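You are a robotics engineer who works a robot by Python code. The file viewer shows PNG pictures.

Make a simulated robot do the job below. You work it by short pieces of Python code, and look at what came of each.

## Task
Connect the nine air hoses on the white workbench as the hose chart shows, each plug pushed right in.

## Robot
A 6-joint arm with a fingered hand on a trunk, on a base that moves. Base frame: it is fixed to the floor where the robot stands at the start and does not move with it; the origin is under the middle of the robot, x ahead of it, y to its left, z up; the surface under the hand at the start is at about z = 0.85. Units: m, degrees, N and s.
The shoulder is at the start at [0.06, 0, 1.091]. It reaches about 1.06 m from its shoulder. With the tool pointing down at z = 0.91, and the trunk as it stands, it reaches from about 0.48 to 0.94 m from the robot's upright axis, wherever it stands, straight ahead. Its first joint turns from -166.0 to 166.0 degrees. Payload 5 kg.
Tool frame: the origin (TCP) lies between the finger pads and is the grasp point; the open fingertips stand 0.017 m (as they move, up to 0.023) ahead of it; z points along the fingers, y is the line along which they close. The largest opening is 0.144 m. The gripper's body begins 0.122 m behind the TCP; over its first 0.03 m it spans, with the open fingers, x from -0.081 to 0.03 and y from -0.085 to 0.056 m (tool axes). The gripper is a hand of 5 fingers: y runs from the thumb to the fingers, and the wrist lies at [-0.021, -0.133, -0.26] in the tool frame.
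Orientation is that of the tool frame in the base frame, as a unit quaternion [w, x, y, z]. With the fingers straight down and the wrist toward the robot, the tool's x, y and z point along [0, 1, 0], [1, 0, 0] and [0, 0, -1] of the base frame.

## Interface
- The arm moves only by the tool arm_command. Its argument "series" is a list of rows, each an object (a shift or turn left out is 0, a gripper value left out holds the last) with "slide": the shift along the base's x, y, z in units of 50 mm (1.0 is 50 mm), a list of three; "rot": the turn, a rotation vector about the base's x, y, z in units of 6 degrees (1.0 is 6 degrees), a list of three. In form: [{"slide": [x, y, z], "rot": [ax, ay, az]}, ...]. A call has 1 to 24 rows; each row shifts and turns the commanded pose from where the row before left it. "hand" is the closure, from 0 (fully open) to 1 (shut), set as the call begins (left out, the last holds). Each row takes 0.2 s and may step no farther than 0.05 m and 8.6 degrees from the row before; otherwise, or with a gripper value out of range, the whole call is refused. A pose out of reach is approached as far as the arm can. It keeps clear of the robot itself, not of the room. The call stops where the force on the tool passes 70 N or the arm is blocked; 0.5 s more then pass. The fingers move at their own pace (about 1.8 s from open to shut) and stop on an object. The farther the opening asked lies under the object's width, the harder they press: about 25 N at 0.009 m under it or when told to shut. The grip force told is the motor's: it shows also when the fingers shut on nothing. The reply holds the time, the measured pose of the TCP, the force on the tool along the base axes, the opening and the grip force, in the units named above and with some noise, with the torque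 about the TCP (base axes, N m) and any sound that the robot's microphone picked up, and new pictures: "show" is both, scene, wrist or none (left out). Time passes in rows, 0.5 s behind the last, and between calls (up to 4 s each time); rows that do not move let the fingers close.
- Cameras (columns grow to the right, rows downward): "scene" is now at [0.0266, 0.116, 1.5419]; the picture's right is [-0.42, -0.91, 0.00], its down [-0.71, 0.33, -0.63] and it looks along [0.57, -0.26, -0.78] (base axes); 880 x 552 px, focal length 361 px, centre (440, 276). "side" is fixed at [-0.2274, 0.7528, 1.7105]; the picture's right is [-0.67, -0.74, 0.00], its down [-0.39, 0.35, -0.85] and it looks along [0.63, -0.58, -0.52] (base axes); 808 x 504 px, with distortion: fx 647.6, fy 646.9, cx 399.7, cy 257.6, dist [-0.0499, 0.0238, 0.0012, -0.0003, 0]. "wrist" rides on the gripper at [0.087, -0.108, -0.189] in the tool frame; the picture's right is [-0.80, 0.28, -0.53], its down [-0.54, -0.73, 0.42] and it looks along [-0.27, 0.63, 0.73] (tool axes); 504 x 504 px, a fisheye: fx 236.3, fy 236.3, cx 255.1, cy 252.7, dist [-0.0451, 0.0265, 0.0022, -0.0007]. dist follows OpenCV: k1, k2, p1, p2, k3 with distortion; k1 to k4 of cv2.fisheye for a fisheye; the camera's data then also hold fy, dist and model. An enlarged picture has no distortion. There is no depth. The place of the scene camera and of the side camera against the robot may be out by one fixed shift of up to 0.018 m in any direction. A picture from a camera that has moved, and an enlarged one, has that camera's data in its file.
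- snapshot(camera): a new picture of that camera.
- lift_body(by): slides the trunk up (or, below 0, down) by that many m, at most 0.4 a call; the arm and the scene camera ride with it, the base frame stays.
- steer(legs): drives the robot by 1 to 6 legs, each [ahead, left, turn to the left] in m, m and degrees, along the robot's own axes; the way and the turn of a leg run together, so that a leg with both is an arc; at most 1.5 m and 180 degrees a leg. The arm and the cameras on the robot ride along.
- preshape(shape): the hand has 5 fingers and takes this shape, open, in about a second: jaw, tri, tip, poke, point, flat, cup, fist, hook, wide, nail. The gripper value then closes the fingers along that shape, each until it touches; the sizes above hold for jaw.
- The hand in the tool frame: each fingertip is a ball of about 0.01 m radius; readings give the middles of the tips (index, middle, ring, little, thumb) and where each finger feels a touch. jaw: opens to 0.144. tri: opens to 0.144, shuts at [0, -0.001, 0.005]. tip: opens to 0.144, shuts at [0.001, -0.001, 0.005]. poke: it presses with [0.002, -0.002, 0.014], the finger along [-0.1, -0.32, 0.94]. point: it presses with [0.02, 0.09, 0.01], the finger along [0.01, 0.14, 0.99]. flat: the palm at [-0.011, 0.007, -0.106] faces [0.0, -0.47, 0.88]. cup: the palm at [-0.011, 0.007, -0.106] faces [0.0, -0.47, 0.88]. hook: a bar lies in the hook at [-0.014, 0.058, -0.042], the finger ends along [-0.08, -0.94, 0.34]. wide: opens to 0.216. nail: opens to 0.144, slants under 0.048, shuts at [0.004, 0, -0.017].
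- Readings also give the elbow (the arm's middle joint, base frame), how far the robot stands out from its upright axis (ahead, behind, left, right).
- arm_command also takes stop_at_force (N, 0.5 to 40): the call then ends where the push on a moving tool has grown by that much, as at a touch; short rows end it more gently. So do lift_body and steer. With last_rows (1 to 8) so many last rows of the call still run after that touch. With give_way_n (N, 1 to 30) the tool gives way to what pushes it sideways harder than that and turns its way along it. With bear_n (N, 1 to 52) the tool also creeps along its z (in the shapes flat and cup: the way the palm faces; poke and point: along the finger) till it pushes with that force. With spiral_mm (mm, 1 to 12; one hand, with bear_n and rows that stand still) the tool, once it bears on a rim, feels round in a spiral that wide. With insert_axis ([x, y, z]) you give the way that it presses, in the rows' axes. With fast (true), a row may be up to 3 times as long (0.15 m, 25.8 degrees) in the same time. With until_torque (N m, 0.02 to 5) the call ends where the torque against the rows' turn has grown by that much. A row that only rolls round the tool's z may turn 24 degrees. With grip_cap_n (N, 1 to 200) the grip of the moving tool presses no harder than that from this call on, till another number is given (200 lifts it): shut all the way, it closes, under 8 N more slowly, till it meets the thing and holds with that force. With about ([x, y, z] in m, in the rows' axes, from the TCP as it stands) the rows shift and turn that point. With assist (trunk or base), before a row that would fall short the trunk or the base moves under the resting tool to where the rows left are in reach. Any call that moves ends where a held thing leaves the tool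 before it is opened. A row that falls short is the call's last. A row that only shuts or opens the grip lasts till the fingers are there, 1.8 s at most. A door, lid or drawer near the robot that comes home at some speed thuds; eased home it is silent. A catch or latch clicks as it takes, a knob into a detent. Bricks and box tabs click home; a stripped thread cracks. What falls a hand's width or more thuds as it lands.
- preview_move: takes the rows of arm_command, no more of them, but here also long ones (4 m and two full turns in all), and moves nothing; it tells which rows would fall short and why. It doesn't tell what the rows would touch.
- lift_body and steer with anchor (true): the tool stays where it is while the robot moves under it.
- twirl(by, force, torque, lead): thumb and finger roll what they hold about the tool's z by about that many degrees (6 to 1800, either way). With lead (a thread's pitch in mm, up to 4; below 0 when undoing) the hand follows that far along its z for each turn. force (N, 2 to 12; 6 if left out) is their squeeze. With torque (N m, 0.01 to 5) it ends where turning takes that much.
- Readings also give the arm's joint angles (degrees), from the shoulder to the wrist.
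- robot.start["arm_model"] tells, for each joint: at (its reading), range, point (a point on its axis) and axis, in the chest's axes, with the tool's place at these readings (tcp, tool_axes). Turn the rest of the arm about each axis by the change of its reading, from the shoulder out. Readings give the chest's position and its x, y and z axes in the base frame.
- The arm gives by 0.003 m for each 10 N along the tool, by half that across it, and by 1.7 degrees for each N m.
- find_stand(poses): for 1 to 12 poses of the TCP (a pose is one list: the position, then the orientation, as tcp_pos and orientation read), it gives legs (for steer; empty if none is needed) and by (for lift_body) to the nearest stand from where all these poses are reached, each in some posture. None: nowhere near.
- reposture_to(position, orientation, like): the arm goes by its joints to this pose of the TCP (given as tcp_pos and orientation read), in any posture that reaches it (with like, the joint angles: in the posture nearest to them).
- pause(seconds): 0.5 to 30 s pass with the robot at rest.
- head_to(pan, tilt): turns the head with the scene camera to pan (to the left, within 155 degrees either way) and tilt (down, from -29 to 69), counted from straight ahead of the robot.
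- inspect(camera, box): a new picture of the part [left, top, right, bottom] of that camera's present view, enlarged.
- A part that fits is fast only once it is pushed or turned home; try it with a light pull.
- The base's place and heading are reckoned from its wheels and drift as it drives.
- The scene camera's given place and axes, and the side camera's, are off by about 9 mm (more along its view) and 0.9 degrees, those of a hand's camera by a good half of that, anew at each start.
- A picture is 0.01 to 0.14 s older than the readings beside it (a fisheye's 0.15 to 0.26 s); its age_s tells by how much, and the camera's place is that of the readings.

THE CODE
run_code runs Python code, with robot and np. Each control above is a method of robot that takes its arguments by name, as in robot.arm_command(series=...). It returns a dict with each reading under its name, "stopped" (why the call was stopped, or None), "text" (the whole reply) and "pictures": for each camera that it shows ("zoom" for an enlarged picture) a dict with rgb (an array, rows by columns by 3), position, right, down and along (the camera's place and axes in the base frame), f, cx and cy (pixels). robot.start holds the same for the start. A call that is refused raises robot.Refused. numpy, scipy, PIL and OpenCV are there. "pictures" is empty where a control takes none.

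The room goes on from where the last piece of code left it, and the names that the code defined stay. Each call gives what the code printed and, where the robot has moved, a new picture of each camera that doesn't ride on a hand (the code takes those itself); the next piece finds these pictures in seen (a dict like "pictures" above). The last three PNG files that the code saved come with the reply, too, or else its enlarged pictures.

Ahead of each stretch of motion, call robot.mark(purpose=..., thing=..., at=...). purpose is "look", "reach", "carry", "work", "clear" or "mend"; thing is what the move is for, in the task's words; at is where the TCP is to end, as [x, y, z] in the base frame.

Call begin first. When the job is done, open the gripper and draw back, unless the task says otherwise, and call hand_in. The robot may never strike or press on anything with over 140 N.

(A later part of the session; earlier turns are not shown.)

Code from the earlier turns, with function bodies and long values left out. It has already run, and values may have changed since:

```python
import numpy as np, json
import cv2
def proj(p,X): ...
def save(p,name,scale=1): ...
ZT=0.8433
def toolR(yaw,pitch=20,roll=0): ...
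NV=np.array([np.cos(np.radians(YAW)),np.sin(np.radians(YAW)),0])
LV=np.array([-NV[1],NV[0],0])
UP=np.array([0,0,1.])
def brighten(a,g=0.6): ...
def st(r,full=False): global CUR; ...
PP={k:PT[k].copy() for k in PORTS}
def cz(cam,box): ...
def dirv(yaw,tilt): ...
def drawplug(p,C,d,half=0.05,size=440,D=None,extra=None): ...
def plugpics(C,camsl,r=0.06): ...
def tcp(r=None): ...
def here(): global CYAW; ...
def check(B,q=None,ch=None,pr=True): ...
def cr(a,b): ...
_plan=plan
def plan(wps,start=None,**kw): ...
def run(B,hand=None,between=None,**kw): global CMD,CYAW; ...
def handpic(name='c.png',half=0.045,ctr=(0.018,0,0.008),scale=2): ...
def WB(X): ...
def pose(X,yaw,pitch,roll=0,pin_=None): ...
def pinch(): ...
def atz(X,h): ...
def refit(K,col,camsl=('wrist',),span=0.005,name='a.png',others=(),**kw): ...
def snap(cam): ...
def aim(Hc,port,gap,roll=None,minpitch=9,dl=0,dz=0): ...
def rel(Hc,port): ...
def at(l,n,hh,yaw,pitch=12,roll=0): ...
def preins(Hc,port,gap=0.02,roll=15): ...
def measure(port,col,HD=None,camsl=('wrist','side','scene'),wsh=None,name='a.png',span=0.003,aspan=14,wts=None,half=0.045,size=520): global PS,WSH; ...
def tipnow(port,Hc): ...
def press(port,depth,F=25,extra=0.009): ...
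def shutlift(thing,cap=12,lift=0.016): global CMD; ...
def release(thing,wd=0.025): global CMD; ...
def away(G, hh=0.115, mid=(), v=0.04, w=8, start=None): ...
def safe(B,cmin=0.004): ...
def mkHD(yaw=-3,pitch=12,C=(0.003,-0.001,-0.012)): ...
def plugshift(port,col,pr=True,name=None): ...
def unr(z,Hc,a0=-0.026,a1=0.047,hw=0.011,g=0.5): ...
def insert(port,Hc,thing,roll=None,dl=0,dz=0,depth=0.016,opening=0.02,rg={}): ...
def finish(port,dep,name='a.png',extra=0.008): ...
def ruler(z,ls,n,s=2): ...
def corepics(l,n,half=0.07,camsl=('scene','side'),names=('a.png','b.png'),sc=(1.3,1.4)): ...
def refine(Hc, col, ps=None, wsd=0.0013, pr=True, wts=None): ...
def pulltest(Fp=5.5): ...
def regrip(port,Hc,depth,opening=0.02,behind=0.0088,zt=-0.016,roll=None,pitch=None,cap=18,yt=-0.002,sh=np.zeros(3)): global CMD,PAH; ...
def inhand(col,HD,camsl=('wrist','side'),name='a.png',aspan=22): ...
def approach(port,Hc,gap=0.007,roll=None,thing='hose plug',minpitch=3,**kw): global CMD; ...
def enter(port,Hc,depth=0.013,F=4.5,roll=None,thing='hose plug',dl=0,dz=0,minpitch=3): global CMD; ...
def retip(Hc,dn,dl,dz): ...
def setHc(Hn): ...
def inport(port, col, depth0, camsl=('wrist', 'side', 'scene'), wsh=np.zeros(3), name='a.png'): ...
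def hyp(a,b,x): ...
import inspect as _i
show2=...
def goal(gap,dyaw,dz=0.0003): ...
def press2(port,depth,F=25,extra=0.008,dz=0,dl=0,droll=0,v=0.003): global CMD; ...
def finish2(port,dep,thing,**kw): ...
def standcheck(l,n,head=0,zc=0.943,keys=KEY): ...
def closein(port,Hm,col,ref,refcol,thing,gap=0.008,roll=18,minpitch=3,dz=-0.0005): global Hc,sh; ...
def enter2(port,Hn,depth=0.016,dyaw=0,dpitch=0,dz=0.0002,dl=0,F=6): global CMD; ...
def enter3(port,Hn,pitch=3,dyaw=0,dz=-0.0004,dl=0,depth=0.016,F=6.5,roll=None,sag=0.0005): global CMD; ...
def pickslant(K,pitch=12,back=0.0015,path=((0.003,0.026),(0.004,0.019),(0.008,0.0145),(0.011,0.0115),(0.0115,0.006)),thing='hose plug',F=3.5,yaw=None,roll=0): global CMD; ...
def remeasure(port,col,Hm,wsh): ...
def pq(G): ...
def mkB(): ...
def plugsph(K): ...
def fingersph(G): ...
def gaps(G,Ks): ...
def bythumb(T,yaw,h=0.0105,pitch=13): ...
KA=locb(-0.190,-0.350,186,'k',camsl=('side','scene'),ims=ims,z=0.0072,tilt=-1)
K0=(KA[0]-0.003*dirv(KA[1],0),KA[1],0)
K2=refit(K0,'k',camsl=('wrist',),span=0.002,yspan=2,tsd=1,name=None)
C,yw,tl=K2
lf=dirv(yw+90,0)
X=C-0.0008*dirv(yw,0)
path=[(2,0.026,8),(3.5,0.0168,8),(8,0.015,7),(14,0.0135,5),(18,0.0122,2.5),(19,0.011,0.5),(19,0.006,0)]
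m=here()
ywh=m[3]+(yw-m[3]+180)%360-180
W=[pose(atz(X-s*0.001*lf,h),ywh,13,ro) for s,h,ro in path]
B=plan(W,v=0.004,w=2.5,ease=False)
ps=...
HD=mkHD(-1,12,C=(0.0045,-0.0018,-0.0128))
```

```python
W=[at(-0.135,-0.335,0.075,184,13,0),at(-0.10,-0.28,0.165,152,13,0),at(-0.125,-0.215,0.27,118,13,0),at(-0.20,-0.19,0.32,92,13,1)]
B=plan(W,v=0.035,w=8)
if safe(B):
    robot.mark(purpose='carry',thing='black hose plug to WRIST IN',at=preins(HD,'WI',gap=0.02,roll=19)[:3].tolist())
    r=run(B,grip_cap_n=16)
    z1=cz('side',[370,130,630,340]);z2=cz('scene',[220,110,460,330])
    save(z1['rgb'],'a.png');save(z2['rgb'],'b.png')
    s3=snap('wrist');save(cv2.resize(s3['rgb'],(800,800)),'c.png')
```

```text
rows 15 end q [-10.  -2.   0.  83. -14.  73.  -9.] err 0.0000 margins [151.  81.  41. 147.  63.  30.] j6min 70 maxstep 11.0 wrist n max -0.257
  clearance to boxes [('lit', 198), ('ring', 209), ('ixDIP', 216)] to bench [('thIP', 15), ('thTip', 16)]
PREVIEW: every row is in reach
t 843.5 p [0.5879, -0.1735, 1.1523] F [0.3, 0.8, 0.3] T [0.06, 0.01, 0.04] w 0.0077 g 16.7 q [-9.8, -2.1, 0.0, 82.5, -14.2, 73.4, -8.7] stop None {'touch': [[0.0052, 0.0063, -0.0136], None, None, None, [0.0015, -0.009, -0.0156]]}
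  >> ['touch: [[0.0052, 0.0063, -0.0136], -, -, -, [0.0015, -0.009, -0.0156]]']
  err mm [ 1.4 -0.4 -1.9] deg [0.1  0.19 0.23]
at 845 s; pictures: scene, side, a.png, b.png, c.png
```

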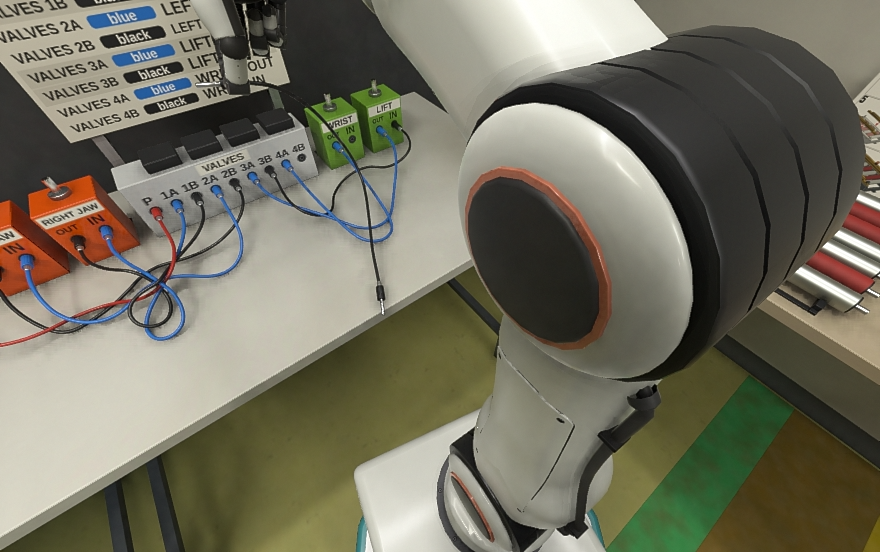

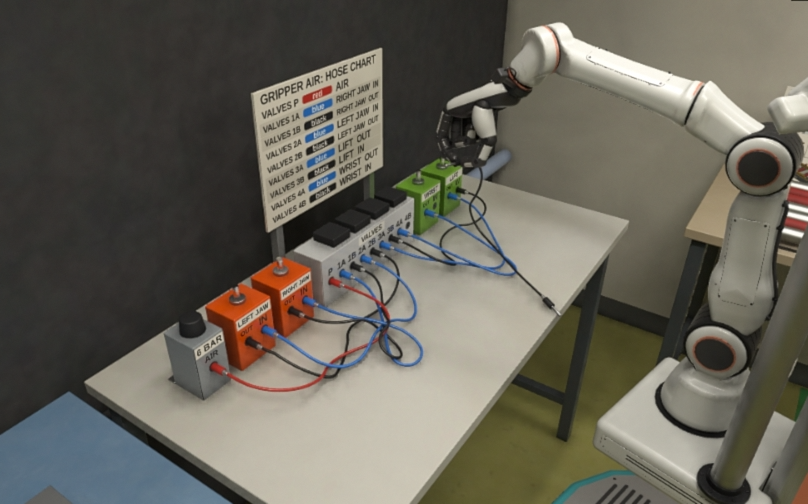

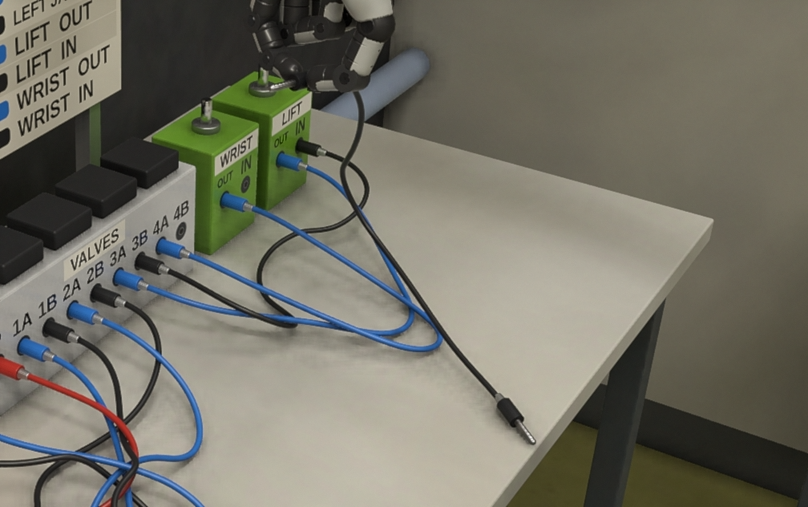

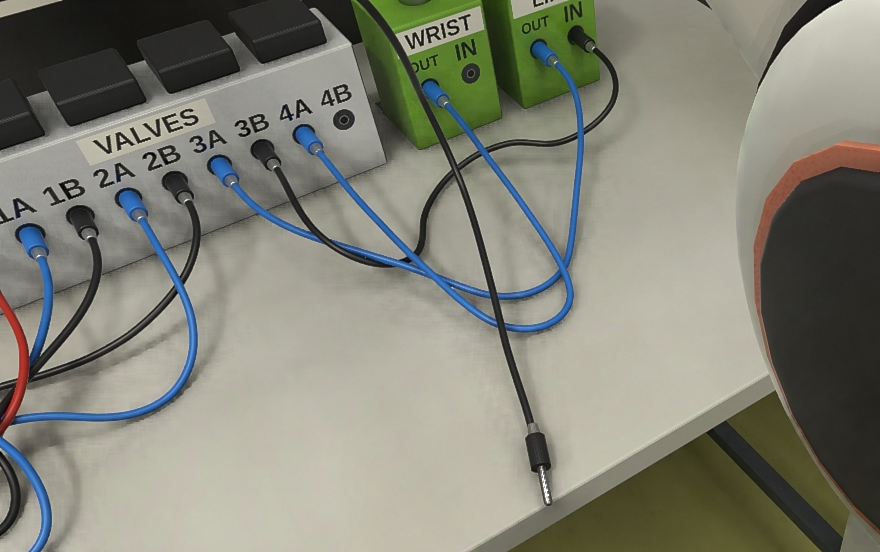

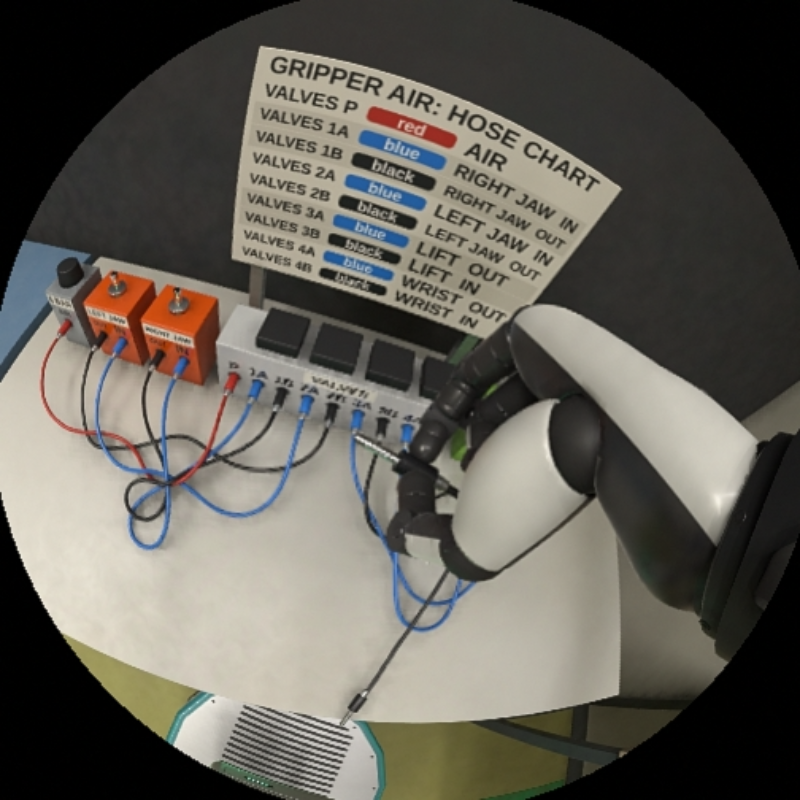

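```python
import time,types
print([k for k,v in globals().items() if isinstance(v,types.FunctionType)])
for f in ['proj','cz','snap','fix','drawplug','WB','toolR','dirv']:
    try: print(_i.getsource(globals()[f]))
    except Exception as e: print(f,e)
for mname in ['numba','jax','torch','mujoco']:
    try: __import__(mname);print(mname,'ok')
    except Exception as e: print(mname,'no')
```

```text
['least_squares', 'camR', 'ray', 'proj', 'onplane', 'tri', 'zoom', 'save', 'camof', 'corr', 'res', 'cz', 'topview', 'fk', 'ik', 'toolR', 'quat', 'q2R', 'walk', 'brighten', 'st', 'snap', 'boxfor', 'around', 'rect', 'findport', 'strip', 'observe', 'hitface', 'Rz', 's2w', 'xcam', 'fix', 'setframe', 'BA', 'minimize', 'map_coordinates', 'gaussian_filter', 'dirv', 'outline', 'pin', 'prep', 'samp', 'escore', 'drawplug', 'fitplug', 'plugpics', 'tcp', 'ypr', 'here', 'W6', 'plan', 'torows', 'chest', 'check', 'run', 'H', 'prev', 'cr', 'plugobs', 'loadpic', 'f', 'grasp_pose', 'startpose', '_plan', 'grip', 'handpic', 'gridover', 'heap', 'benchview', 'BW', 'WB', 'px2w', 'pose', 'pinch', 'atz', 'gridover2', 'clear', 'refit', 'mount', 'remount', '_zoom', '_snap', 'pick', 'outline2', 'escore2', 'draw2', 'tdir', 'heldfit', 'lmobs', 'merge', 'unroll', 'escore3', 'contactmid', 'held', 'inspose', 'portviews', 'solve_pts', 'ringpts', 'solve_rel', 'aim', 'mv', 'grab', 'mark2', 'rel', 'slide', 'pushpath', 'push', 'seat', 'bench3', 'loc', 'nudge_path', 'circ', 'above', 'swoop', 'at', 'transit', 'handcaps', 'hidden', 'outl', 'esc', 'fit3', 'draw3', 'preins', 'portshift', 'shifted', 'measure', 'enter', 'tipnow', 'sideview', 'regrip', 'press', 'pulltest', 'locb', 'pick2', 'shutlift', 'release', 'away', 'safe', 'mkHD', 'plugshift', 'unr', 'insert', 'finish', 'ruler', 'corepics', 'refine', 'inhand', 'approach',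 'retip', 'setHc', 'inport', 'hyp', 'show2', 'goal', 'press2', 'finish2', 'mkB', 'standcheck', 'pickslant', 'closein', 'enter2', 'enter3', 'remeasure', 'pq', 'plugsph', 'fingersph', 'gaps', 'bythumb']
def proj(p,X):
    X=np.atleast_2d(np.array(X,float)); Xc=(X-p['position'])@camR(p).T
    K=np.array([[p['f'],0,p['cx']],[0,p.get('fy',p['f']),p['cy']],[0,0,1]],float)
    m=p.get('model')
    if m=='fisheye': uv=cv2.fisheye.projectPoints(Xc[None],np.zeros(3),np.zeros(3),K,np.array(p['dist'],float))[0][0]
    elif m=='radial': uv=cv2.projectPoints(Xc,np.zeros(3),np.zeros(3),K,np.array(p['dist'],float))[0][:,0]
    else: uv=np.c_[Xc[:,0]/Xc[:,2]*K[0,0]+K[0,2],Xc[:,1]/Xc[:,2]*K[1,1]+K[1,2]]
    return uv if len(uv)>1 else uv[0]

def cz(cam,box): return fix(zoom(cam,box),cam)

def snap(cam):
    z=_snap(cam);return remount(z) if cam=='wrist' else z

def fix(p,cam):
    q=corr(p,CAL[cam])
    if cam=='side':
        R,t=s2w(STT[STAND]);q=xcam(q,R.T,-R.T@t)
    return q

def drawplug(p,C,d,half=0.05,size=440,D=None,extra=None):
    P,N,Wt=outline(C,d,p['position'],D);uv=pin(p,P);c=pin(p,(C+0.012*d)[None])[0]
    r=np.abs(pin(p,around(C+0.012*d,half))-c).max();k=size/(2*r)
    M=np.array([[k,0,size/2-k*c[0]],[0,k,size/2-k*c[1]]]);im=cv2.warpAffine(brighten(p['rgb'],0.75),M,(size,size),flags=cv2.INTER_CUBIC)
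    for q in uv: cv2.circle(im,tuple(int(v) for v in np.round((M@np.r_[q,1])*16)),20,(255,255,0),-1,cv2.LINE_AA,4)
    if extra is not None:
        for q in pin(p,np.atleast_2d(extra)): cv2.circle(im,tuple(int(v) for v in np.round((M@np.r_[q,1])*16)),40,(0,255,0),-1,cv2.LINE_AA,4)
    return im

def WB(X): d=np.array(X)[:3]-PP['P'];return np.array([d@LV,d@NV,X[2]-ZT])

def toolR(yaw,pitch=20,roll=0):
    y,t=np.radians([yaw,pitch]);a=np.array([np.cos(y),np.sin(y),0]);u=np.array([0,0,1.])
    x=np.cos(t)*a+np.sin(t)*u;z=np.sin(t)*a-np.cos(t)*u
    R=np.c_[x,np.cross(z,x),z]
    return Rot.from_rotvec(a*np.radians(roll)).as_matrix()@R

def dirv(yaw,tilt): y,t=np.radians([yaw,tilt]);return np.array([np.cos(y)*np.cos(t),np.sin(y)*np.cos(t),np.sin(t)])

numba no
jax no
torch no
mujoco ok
at 845 s; pictures: none, as the robot has not moved
```

```python
from scipy.interpolate import splprep,splev
MB=np.array([NV,LV,UP]);OB=PP['P'].copy();OB[2]=ZT
def w2b(X): return (np.atleast_2d(X)-OB)@MB.T
def b2w(X): return np.atleast_2d(X)@MB+OB
def resamp(P,n):
    P=np.array(P,float);t,u=splprep(P.T,s=0,k=min(3,len(P)-1));D=np.array(splev(np.linspace(0,1,600),t)).T
    s=np.r_[0,np.cumsum(np.linalg.norm(np.diff(D,axis=0),axis=1))];return np.array([np.interp(np.linspace(0,s[-1],n+1),s,D[:,k]) for k in range(D.shape[1])]).T,s[-1]
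# rest shape from the top view (pixels of the 0.0008 m/px side top view)
px=np.array([(297,457),(283,410),(268,340),(260,270),(261,215),(272,175),(293,155),(318,150),(346,162),(363,190),(366,240),(360,310),(356,380),(359,430),(367,474)])
U0=np.c_[0.04-px[:,1]*0.0008,0.05-px[:,0]*0.0008]
NS=20;UP0,LEN=resamp(U0,NS);DS=LEN/NS;print('length',LEN)
hd=np.unwrap(np.arctan2(*np.diff(UP0,axis=0).T[::-1]));hd=np.r_[np.radians(7.4),hd,np.radians(187.2-360)];K0A=np.diff(hd);print(np.degrees(K0A).round(0))
def expm3(w):
    a=np.linalg.norm(w,axis=1)[:,None,None]+1e-12;S=np.zeros((len(w),3,3));S[:,0,1],S[:,0,2],S[:,1,2]=-w[:,2],w[:,1],-w[:,0];S-=S.transpose(0,2,1);S2=S@S;I=np.eye(3)
    return I+np.sin(a)/a*S+(1-np.cos(a))/a**2*S2, I+(1-np.cos(a))/a**2*S+(a-np.sin(a))/a**3*S2
class Rod:
    def __init__(s,Lg=0.2,gj=0.7,mp=0.3,mu=0.5,obs=None,k0=None):
        s.k0=K0A if k0 is None else k0;n=len(s.k0);s.n=n;s.R0=expm3(np.c_[np.zeros((n,2)),s.k0])[0];s.w=np.zeros((n,3))
        s.K=np.tile(np.array([gj,1,1])*Lg**3/DS,n);s.mu=mu;s.obs=obs
        s.off=np.array([0.011,0.034,0.0615]);s.rad=np.r_[np.full(n-1,0.003),0.0072,0.0072,0.003];s.m=np.r_[np.full(n-1,DS),mp*0.4,mp*0.45,mp*0.15];s.m[n-2]*=0.5
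        s.own=np.r_[np.arange(n-1),n-1,n-1,n-1];s.mask=(s.own[:,None]>=np.arange(n)[None]).astype(float);s.kc=600.
    def fk(s,w,jac=False):
        E,Jl=expm3(w);R=s.Rb;p=s.pb;P=[];A=[];X=[]
        for i in range(s.n):
            Rp=R@s.R0[i];A.append(Rp@Jl[i]);R=Rp@E[i];P.append(p)
            if i<s.n-1: p=p+DS*R[:,0];X.append(p)
        X=np.vstack([X,p+np.outer(s.off,R[:,0])]);s.Rt=R
        if not jac: return X
        P=np.array(P);A=np.array(A);r=(X[:,None]-P[None])*s.mask[:,:,None]
        J=np.cross(A.transpose(0,2,1)[None],r[:,:,None,:]);return X,J.transpose(0,3,1,2).reshape(len(X),3,-1)
    def con(s,X):
        e=np.maximum(0,-0.433-X[:,0]);z=X[:,2];d=np.where(e>0,np.hypot(e,np.maximum(z,0)),z);nr=np.where((e>0)[:,None],np.c_[-e,0*e,np.maximum(z,0)]/(d[:,None]+1e-9),[0,0,1.]);g=d-s.rad
        if s.obs is not None:
            hh,gx,gy=s.obs(X[:,0],X[:,1]);k=hh>0.0005;nn=np.c_[-gx,-gy,np.ones(len(X))];q=np.linalg.norm(nn,axis=1);g=np.where(k,(z-hh-s.rad)/q,g);nr=np.where(k[:,None],nn/q[:,None],nr)
        return g,nr
    def en(s,w,X):
        g,_=s.con(X);t=(X-s.Xp)[:,:2];return 0.5*s.K@w.ravel()**2+s.m@X[:,2]+0.5*s.kc*np.sum(np.minimum(g,0)**2)+s.mu*s.N@np.sqrt((t**2).sum(1)+1e-8)+0.5*s.vis*((X-s.Xp)**2).sum()
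    def step(s,pb,Rb,it=25):
        first=not hasattr(s,'X');s.pb,s.Rb=pb,Rb
        if first: s.X=s.fk(s.w);s.N=s.m*(s.con(s.X)[0]<0.002)
        s.Xp=s.X.copy();s.vis=0.02
        for outer in range(2):
            for k in range(it):
                X,J=s.fk(s.w,True);g,nr=s.con(X);c=g<0;t=X-s.Xp;t[:,2]=0;q=s.mu*s.N/np.sqrt((t**2).sum(1)+1e-8)
                F=s.kc*np.minimum(g,0)[:,None]*nr+q[:,None]*t+s.vis*(X-s.Xp);F[:,2]+=s.m
                Wm=(s.kc*(g<0.0001))[:,None,None]*nr[:,:,None]*nr[:,None,:]+q[:,None,None]*np.diag([1,1,0.])+(s.vis+0.03)*np.eye(3)
                Jf=J.reshape(-1,J.shape[2]);gr=s.K*s.w.ravel()+Jf.T@F.ravel();Hh=np.diag(s.K)+Jf.T@(Wm@J).reshape(Jf.shape)
                dw=-np.linalg.solve(Hh,gr).reshape(-1,3);e0=s.en(s.w,X);a=1.
                for ls in range(12):
                    X2=s.fk(s.w+a*dw)
                    if s.en(s.w+a*dw,X2)<e0: break
                    a*=0.5
                s.w=s.w+a*dw
                if np.abs(X2-X).max()<1e-5: break
            s.N=0.4*s.N+0.6*np.minimum(-s.kc*np.minimum(s.con(X2)[0],0),0.6)
        s.X=s.fk(s.w);return s.X
    def tail(s): C=0.5*(s.X[-3]+s.X[-2]);d=s.Rt[:,0];return np.r_[C[1],C[0],C[2],np.degrees(np.arctan2(d[1],d[0]))%360]
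def rootof(b,HD):
    R=MB@toolR(*b[3:]);C=w2b(b[:3])[0]+R@HD['C'];d=R@HD['d'];up=-R[:,2];up-=d*(up@d);up/=np.linalg.norm(up);x=-d;return C-0.0225*d,np.c_[x,np.cross(up,x),up]
def dense(B,k=4): return np.vstack([B[0]]+[B[i]+(B[i+1]-B[i])*(j+1)/k for i in range(len(B)-1) for j in range(k)])
HDs=mkHD(0,11.8,C=(0.0046,-0.0015,-0.0138));B1=B.copy()
def sim1(**kw):
    r=Rod(**kw);b0=B1[0].copy();b0[:3]+=0.019*lf-[0,0,0.0145];b0[4]=11.8;b1=B1[0]-[0,0,0.0145,0,0,0]
    for b in np.vstack([dense(np.array([b0,b1,B1[0]]),3),dense(B1,3)]): r.step(*rootof(b,HDs))
    return r
t0=time.time();r0=sim1(Lg=0.2,mp=0.3,mu=0.5);print(time.time()-t0,r0.tail().round(3))
Z1,Z2=z1,z2
def ovl(rs,zs=None,name='a.png'):
    outs=[]
    for z in (zs or (Z1,Z2)):
        im=z['rgb'].copy()
        for r,c in zip(rs,[(255,255,0),(255,0,255),(0,255,0),(255,0,0),(0,255,255)]):
            for q in proj(z,b2w(np.vstack([r.pb,r.X]))): cv2.circle(im,(int(q[0]),int(q[1])),3,c,-1)
        outs.append(cv2.resize(im,(int(im.shape[1]*507/im.shape[0]),507)))
    save(np.hstack(outs),name)
ovl([r0])
```

```text
length 0.5544302697623267
[ 10.  -3.  -3.  -2.  -3.  -4.  -5.  -9. -27. -39. -42. -36. -22.  -7.  -1.   0.   2.   4.   5.   5.  -4.]
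2.3285560607910156 [ -0.268  -0.377   0.025 146.365]
at 845 s; pictures: a.png
```

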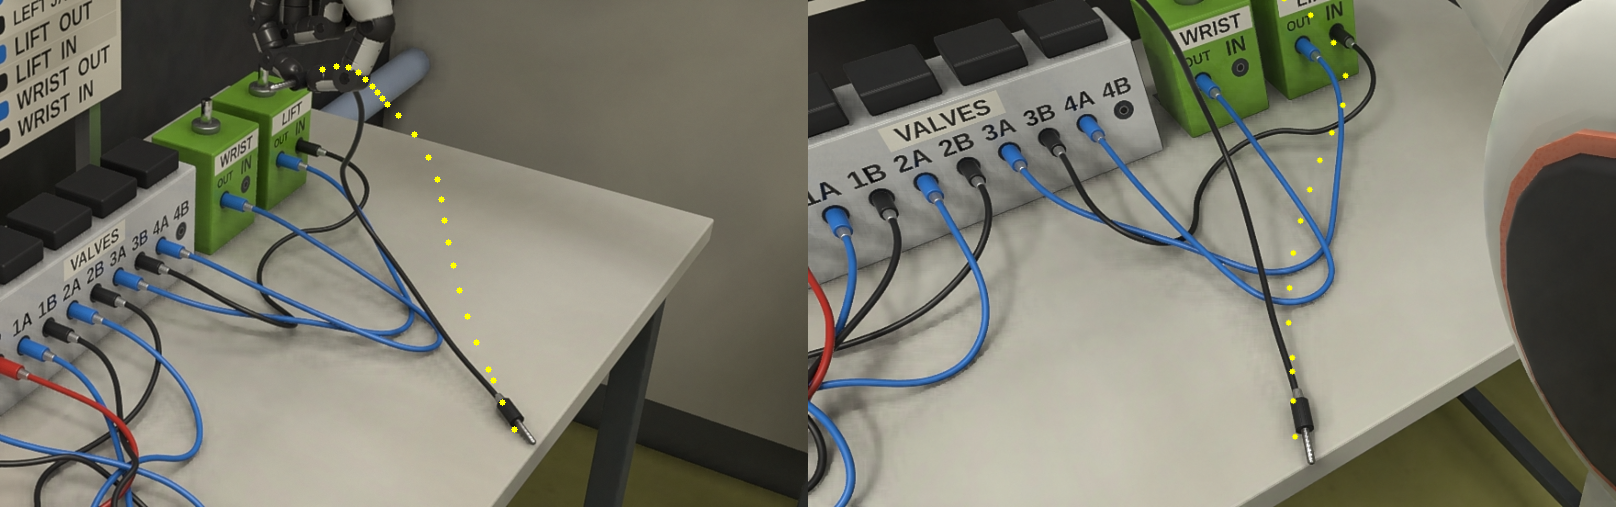

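```python
T1=np.array([(357,92),(360,115),(352,150),(343,178),(350,205),(380,245),(410,290),(440,332),(470,367),(497,396)],float);T2=np.array([(365,5),(400,50),(430,105),(457,170),(478,235),(497,310),(515,375),(531,425)],float)
def cost(r):
    P=b2w(np.vstack([r.pb,r.X]));c=0
    for z,T,tip in((Z1,T1,(532,440)),(Z2,T2,(548,499))):
        uv=proj(z,P);D=dense(uv,8);c+=np.mean([np.min(((D-t)**2).sum(1)) for t in T])+0.4*((uv[-1]-tip)**2).sum()
    return np.sqrt(c/2)
out=[];t0=time.time()
for Lg in(0.11,0.13,0.15):
    for gj in (0.4,1.0):
        for mp in(0.1,0.3):
            r=sim1(Lg=Lg,gj=gj,mp=mp,mu=0.5);out.append((cost(r),Lg,gj,mp,r));print(round(cost(r),1),Lg,gj,mp,r.tail().round(3))
print(time.time()-t0)
out.sort(key=lambda t:t[0]);ovl([o[-1] for o in out[:2]])
```

```text
50.0 0.11 0.4 0.1 [ -0.245  -0.367   0.007 169.475]
54.0 0.11 0.4 0.3 [ -0.248  -0.365   0.007 179.906]
50.7 0.11 1.0 0.1 [ -0.244  -0.367   0.007 166.215]
54.5 0.11 1.0 0.3 [ -0.247  -0.365   0.007 175.847]
29.3 0.13 0.4 0.1 [ -0.252  -0.375   0.009 163.949]
33.7 0.13 0.4 0.3 [ -0.253  -0.366   0.008 163.24 ]
28.9 0.13 1.0 0.1 [ -0.252  -0.375   0.009 160.842]
33.6 0.13 1.0 0.3 [ -0.253  -0.366   0.008 159.958]
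21.0 0.15 0.4 0.1 [ -0.259  -0.382   0.013 161.052]
27.9 0.15 0.4 0.3 [ -0.258  -0.368   0.009 161.669]
17.9 0.15 1.0 0.1 [ -0.261  -0.387   0.013 158.704]
25.9 0.15 1.0 0.3 [ -0.26   -0.369   0.009 157.908]
42.99559688568115
at 845 s; pictures: a.png
```

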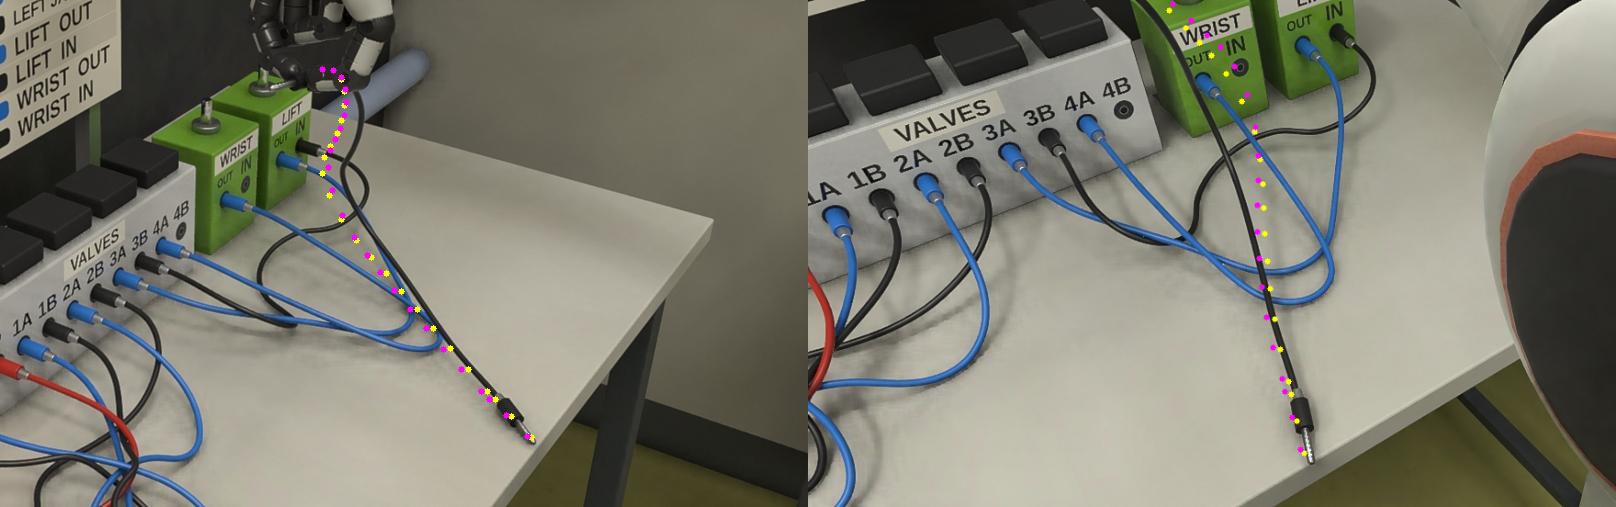

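```python
def sim1(f=1.0,**kw):
    r=Rod(k0=K0A*f,**kw);r.w[:,2]=K0A*(1-f);b0=B1[0].copy();b0[:3]+=0.019*lf-[0,0,0.0145];b0[4]=11.8;b1=B1[0]-[0,0,0.0145,0,0,0]
    for b in np.vstack([dense(np.array([b0,b1,B1[0]]),2),dense(B1,2)]): r.step(*rootof(b,HDs),it=18)
    return r
out=[];t0=time.time()
for f in (0.55,0.75,1.0):
  for Lg in(0.15,0.17):
        for mp in(0.06,0.15):
          for mu in (0.3,0.7):
            r=sim1(f=f,Lg=Lg,gj=0.8,mp=mp,mu=mu);out.append((cost(r),f,Lg,mp,mu,r));print(round(cost(r),1),f,Lg,mp,mu,r.tail().round(3))
print(time.time()-t0)
out.sort(key=lambda t:t[0]);ovl([o[-1] for o in out[:2]])
```

```text
154.0 0.55 0.15 0.06 0.3 [ -0.446  -0.418   0.007 205.496]
35.9 0.55 0.15 0.06 0.7 [ -0.252  -0.365   0.007 148.052]
60.8 0.55 0.15 0.15 0.3 [ -0.311  -0.428   0.005 168.755]
39.1 0.55 0.15 0.15 0.7 [ -0.244  -0.366   0.007 147.555]
195.0 0.55 0.17 0.06 0.3 [ -0.508  -0.404   0.009 213.806]
59.4 0.55 0.17 0.06 0.7 [ -0.318  -0.379   0.009 158.675]
147.8 0.55 0.17 0.15 0.3 [ -0.424  -0.429   0.003 190.055]
47.8 0.55 0.17 0.15 0.7 [ -0.255  -0.367   0.008 140.175]
42.2 0.75 0.15 0.06 0.3 [ -0.279  -0.429   0.004 163.858]
31.2 0.75 0.15 0.06 0.7 [ -0.25   -0.372   0.009 150.47 ]
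20.4 0.75 0.15 0.15 0.3 [ -0.254  -0.403   0.009 155.503]
33.6 0.75 0.15 0.15 0.7 [ -0.251  -0.367   0.008 150.08 ]
75.6 0.75 0.17 0.06 0.3 [ -0.318  -0.43    0.002 166.766]
38.1 0.75 0.17 0.06 0.7 [ -0.259  -0.387   0.013 147.354]
39.8 0.75 0.17 0.15 0.3 [ -0.267  -0.406   0.01  151.81 ]
41.1 0.75 0.17 0.15 0.7 [ -0.259  -0.373   0.012 145.443]
23.1 1.0 0.15 0.06 0.3 [ -0.246  -0.405   0.011 156.936]
20.8 1.0 0.15 0.06 0.7 [ -0.261  -0.381   0.014 158.653]
16.8 1.0 0.15 0.15 0.3 [ -0.257  -0.395   0.012 160.101]
25.8 1.0 0.15 0.15 0.7 [ -0.262  -0.37    0.012 158.204]
43.1 1.0 0.17 0.06 0.3 [ -0.236  -0.406   0.012 150.341]
38.8 1.0 0.17 0.06 0.7 [ -0.262  -0.385   0.021 153.17 ]
35.6 1.0 0.17 0.15 0.3 [ -0.259  -0.393   0.019 154.12 ]
41.2 1.0 0.17 0.15 0.7 [ -0.266  -0.373   0.02  152.586]
64.56073832511902
at 845 s; pictures: a.png
```

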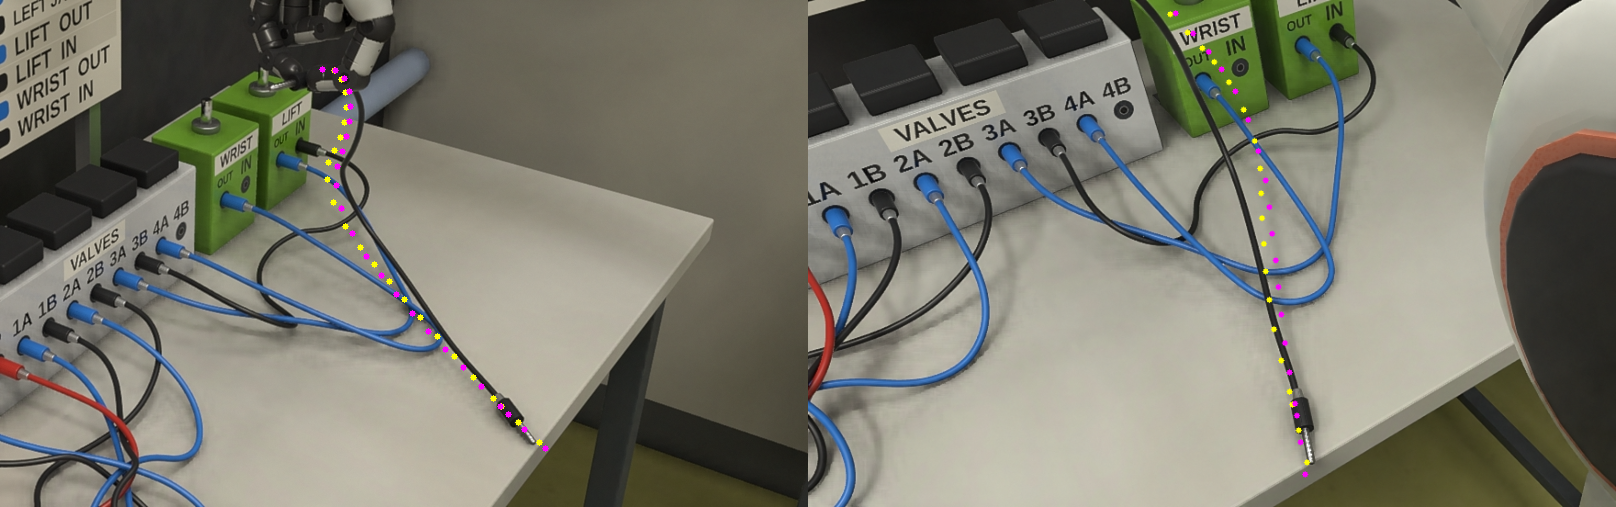

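```python
Hc=inhand('k',HDs,camsl=('wrist','side','scene'),name='b.png')
HDb=mkHD(-1,11,C=(0.0035,-0.002,-0.0122));sb=np.array([0.5466,-0.4236,0.8607,121.24,12.58,0.36]);Gb=preins(HDb,'WO',gap=0.02,roll=15)
Bb=_plan([at(-0.428,-0.26,0.062,108,12,2),at(-0.415,-0.19,0.10,72,12,7),at(-0.398,-0.125,0.095,32,11,12),Gb+np.r_[-0.012*NV+0.012*UP,3,0,0],Gb,Gb+np.r_[0.05*NV,0,0,0]],start=sb,v=0.035,w=8)
def simb(f=1.0,**kw):
    r=Rod(k0=K0A*f,**kw);r.w[:,2]=K0A*(1-f);b0=sb.copy();b0[:3]+=0.023*dirv(121.2+90,0)-[0,0,0.0155];b0[4]=11;b1=sb-[0,0,0.0155,0,0,0]
    for b in np.vstack([dense(np.array([b0,b1,sb]),2),dense(Bb,2)]): r.step(*rootof(b,HDb),it=18)
    return r
for f,Lg,mp,mu in [(1,0.15,0.15,0.3),(1,0.15,0.15,0.6),(0.75,0.15,0.15,0.3),(0.75,0.15,0.15,0.5),(0.85,0.15,0.15,0.4),(0.85,0.14,0.1,0.3),(0.65,0.15,0.2,0.4)]:
    r=simb(f=f,Lg=Lg,gj=0.8,mp=mp,mu=mu);i=np.argmin(r.X[:,1]);print(f,Lg,mp,mu,'tail',r.tail().round(3),'bight l,n,h',r.X[i,[1,0,2]].round(3))
print('seen: tail -0.377 -0.407 134; bight about -0.56 -0.21')
```

```text
fit3 C [ 0.0049 -0.0013 -0.0118] yaw 2.0 pitch 7.4 scores [0.68, 0.6, 0.52] alt [(0.228, [-4.4, 0.3, 1.8])]
1 0.15 0.15 0.3 tail [ -0.328  -0.405   0.007 136.674] bight l,n,h [-0.561 -0.231  0.003]
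1 0.15 0.15 0.6 tail [ -0.396  -0.402   0.007 143.95 ] bight l,n,h [-0.595 -0.191  0.003]
0.75 0.15 0.15 0.3 tail [ -0.415  -0.489  -0.024 154.257] bight l,n,h [-0.559 -0.237  0.003]
0.75 0.15 0.15 0.5 tail [ -0.391  -0.435   0.007 138.57 ] bight l,n,h [-0.58  -0.213  0.003]
0.85 0.15 0.15 0.4 tail [ -0.374  -0.432   0.007 141.068] bight l,n,h [-0.575 -0.219  0.003]
0.85 0.14 0.1 0.3 tail [ -0.375  -0.458  -0.004 146.18 ] bight l,n,h [-0.562 -0.232  0.003]
0.65 0.15 0.2 0.4 tail [ -0.426  -0.479  -0.03  151.228] bight l,n,h [-0.567 -0.23   0.003]
seen: tail -0.377 -0.407 134; bight about -0.56 -0.21
at 847 s; pictures: b.png
```

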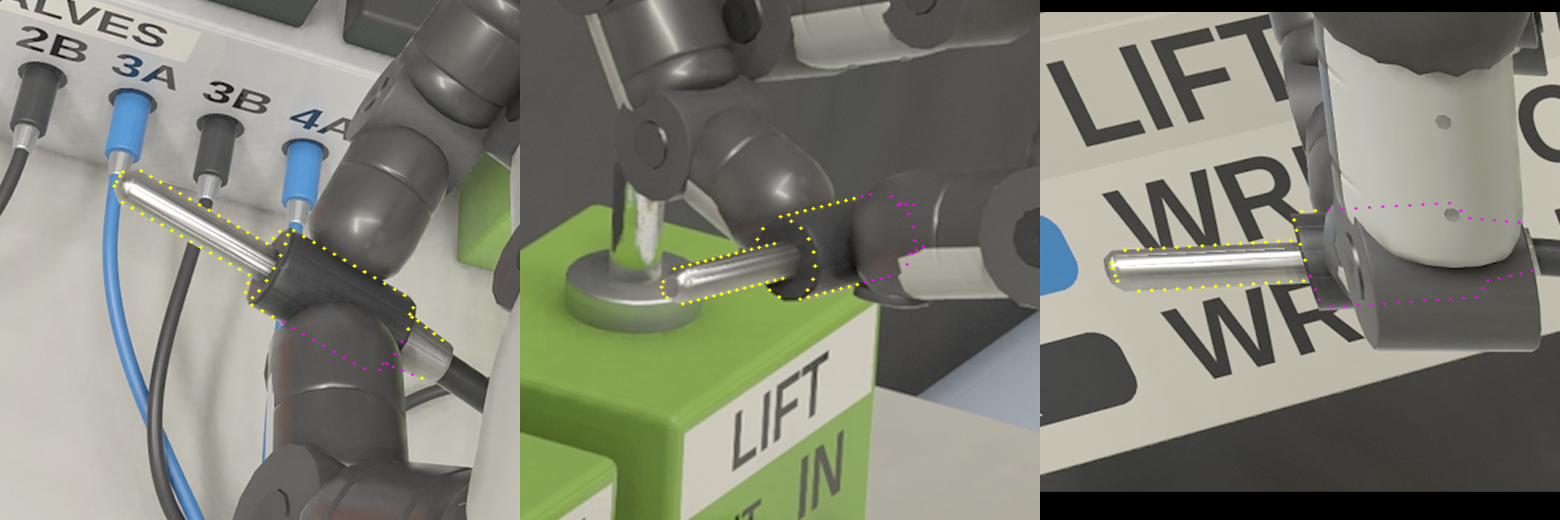

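```python
import copy
HDs=mkHD(1,9,C=(0.0048,-0.0014,-0.0125))
ENS=[sim1(f=f,Lg=Lg,gj=gj,mp=mp,mu=mu) for f,Lg,gj,mp,mu in [(1,0.15,0.8,0.15,0.3),(0.9,0.15,0.8,0.1,0.36),(1,0.15,0.6,0.08,0.4)]]
for r in ENS: print(round(cost(r),1),r.tail().round(3))
HDe=mkHD(0,6,C=(0.005,-0.0014,-0.0115));GW=preins(HDe,'WI',gap=0.02,roll=19);m0=B1[-1]
def trial(W,ens=ENS,pr=''):
    Bp=_plan(W+[GW],start=m0,v=0.035,w=8);Bs=np.vstack([dense(Bp,2),GW+np.r_[0.025*NV,0,0,0],GW+np.r_[0.05*NV,0,0,0]]);rs=[]
    for r in ens:
        r=copy.deepcopy(r);mn=0
        for b in Bs: r.step(*rootof(b,HDs),it=15);mn=min(mn,r.tail()[1])
        rs.append(r);print(pr,'tail',r.tail().round(3),'min n %.3f'%mn,'mid',r.X[10,[1,0,2]].round(3))
    return Bp,rs
CA=dict(A=[at(-0.32,-0.15,0.34,66,13,4),at(-0.44,-0.13,0.29,40,12,9),at(-0.45,-0.11,0.16,20,10,15)],
 B=[at(-0.36,-0.15,0.35,70,13,4),at(-0.54,-0.14,0.32,50,12,8),at(-0.56,-0.12,0.20,40,11,12),at(-0.47,-0.10,0.11,22,9,16)],
 C=[at(-0.35,-0.13,0.33,80,13,3),at(-0.5,-0.12,0.25,70,12,7),at(-0.48,-0.11,0.14,45,10,13)],
 D=[at(-0.3,-0.12,0.38,45,13,5),at(-0.42,-0.10,0.36,10,12,10),at(-0.45,-0.1,0.2,5,10,15)])
RES={k:trial(W,pr=k) for k,W in CA.items()}
```

```text
19.4 [ -0.25   -0.401   0.011 158.877]
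19.5 [ -0.251  -0.402   0.01  157.116]
20.9 [ -0.247  -0.402   0.011 158.928]
A tail [ -0.284  -0.384   0.007 124.   ] min n -0.409 mid [-0.535 -0.291  0.003]
A tail [ -0.277  -0.395   0.007 121.813] min n -0.410 mid [-0.527 -0.297  0.003]
A tail [ -0.283  -0.372   0.007 120.251] min n -0.408 mid [-0.537 -0.29   0.003]
B tail [ -0.298  -0.313   0.007 108.57 ] min n -0.408 mid [-0.563 -0.272  0.003]
B tail [ -0.308  -0.349   0.007 112.72 ] min n -0.408 mid [-0.567 -0.275  0.003]
B tail [ -0.291  -0.288   0.007 101.048] min n -0.407 mid [-0.56  -0.273  0.003]
C tail [ -0.298  -0.299   0.007 105.35 ] min n -0.404 mid [-0.565 -0.27   0.003]
C tail [ -0.305  -0.332   0.007 108.265] min n -0.405 mid [-0.568 -0.273  0.003]
C tail [-0.297 -0.28   0.007 99.527] min n -0.405 mid [-0.565 -0.269  0.003]
D tail [ -0.26   -0.387   0.007 123.432] min n -0.407 mid [-0.512 -0.3    0.003]
D tail [ -0.243  -0.402   0.007 122.039] min n -0.408 mid [-0.495 -0.308  0.003]
D tail [ -0.26   -0.373   0.007 124.923] min n -0.408 mid [-0.513 -0.298  0.003]
at 847 s; pictures: none, as the robot has not moved
```

```python
WE=[at(-0.33,-0.15,0.34,68,13,4),at(-0.462,-0.13,0.29,46,12,9),at(-0.465,-0.11,0.16,26,9,15),GW+np.r_[-0.012*NV+0.018*UP-0.004*LV,3,0,0]]
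Bp,rs=trial(WE,pr='E')
B=plan(WE+[GW],v=0.035,w=8);print(safe(B));print(GW)
G6=aim(HDe,'WI',-0.016,roll=19,minpitch=3);print(check(np.array([GW,G6]),q=check(B,pr=False)[1][-1])[0])
```

```text
E tail [ -0.299  -0.363   0.007 120.417] min n -0.408 mid [-0.554 -0.281  0.003]
E tail [ -0.294  -0.379   0.007 118.859] min n -0.410 mid [-0.547 -0.287  0.003]
E tail [ -0.292  -0.347   0.007 115.066] min n -0.407 mid [-0.552 -0.281  0.003]
rows 17 end q [  1.  38.   0.  60. -43.  88.  57.] err 0.0000 margins [154.  80.  56. 121.  76. 115.] j6min 73 maxstep 8.0 wrist n max -0.114
  clearance to boxes [('thenar', 47), ('ixMCP', 47), ('thMCP', 53)] to bench [('ixDIP', 44), ('ixTip', 46)]
PREVIEW: every row is in reach
True
[ 0.7605 -0.3694  0.8973 13.5336  6.     19.    ]
rows 1 end q [  0.  46.   0.  46. -45.  95.  53.] err 0.0000 margins [163.  72.  44. 119.  69. 115.] j6min 88 maxstep 14.0 wrist n max -0.078
True
at 847 s; pictures: scene, side
```

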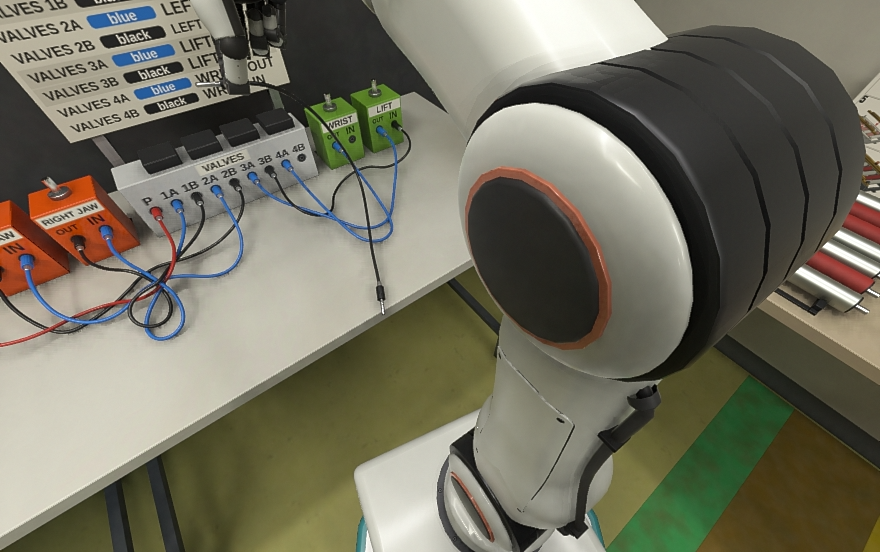

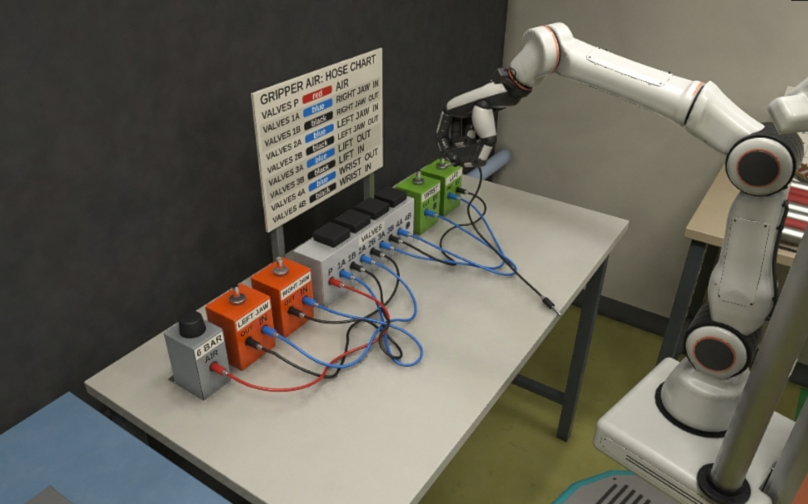

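```python
GW=preins(HDe,'WI',gap=0.02,roll=18)
WE=[at(-0.33,-0.15,0.34,68,13,4),at(-0.462,-0.13,0.29,46,12,9),at(-0.465,-0.11,0.16,26,9,15),GW+np.r_[-0.012*NV+0.018*UP-0.004*LV,3,0,0]]
B=plan(WE+[GW],v=0.03,w=7)
if safe(B):
    robot.mark(purpose='carry',thing='black hose plug to WRIST IN',at=GW[:3].tolist())
    r=run(B,grip_cap_n=16)
    sh=plugshift('WO','b')[0];print(sh)
    Hc=measure('WI','k',HDe,wsh=sh)
    Hm=refine(Hc,'k');Hm['e']=rel(Hm,'WI');show2(Hm)
```

```text
rows 19 end q [  1.  37.   0.  60. -44.  87.  58.] err 0.0000 margins [154.  81.  56. 120.  76. 114.] j6min 73 maxstep 7.0 wrist n max -0.114
  clearance to boxes [('thenar', 46), ('ixMCP', 47), ('thMCP', 53)] to bench [('ixDIP', 45), ('ixTip', 47)]
PREVIEW: every row is in reach
t 851.5 p [0.7611, -0.3685, 0.8979] F [-0.4, -0.9, 0.3] T [0.01, -0.01, -0.04] w 0.0069 g 7.3 q [0.4, 37.3, 0.0, 60.5, -43.7, 87.4, 57.6] stop None {'touch': [[0.0047, 0.0049, -0.0113], None, None, None, [0.0029, -0.0076, -0.0115]]}
  >> ['touch: [[0.0047, 0.0049, -0.0113], -, -, -, [0.0029, -0.0076, -0.0115]]']
  err mm [0.6 1.1 0.6] deg [ 0.07 -0.12 -0.14]
plugshift WO n -0.1 s -0.4 score 0.70 n,l,z [-0.1 -0.4  0. ]
[-0.     -0.0004  0.    ]
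   side port off l -0.0 z -0.2 (0.98)
fit3 C [ 0.0051 -0.0018 -0.0089] yaw -3.8 pitch 2.4 scores [0.62, 0.28, 0.05] alt [(0.111, [0.4, -0.1, -0.6]), (0.129, [-0.0, -0.9, -4.1]), (0.203, [0.4, -0.7, -3.8])]
  tip n,l,z [-19.    4.1   1.6] axis yaw 2.6 tilt 4.5
refine C [ 0.0049 -0.0016 -0.0087] yaw -4.0 pitch 2.4 wrist shift n,l,z [0.2 0.3 0.3] scores [0.53, 0.27, 0.06]
  tip n,l,z [-19.    4.4   1.6] axis yaw 2.9 tilt 4.5
at 852 s; pictures: scene, side, a.png
```

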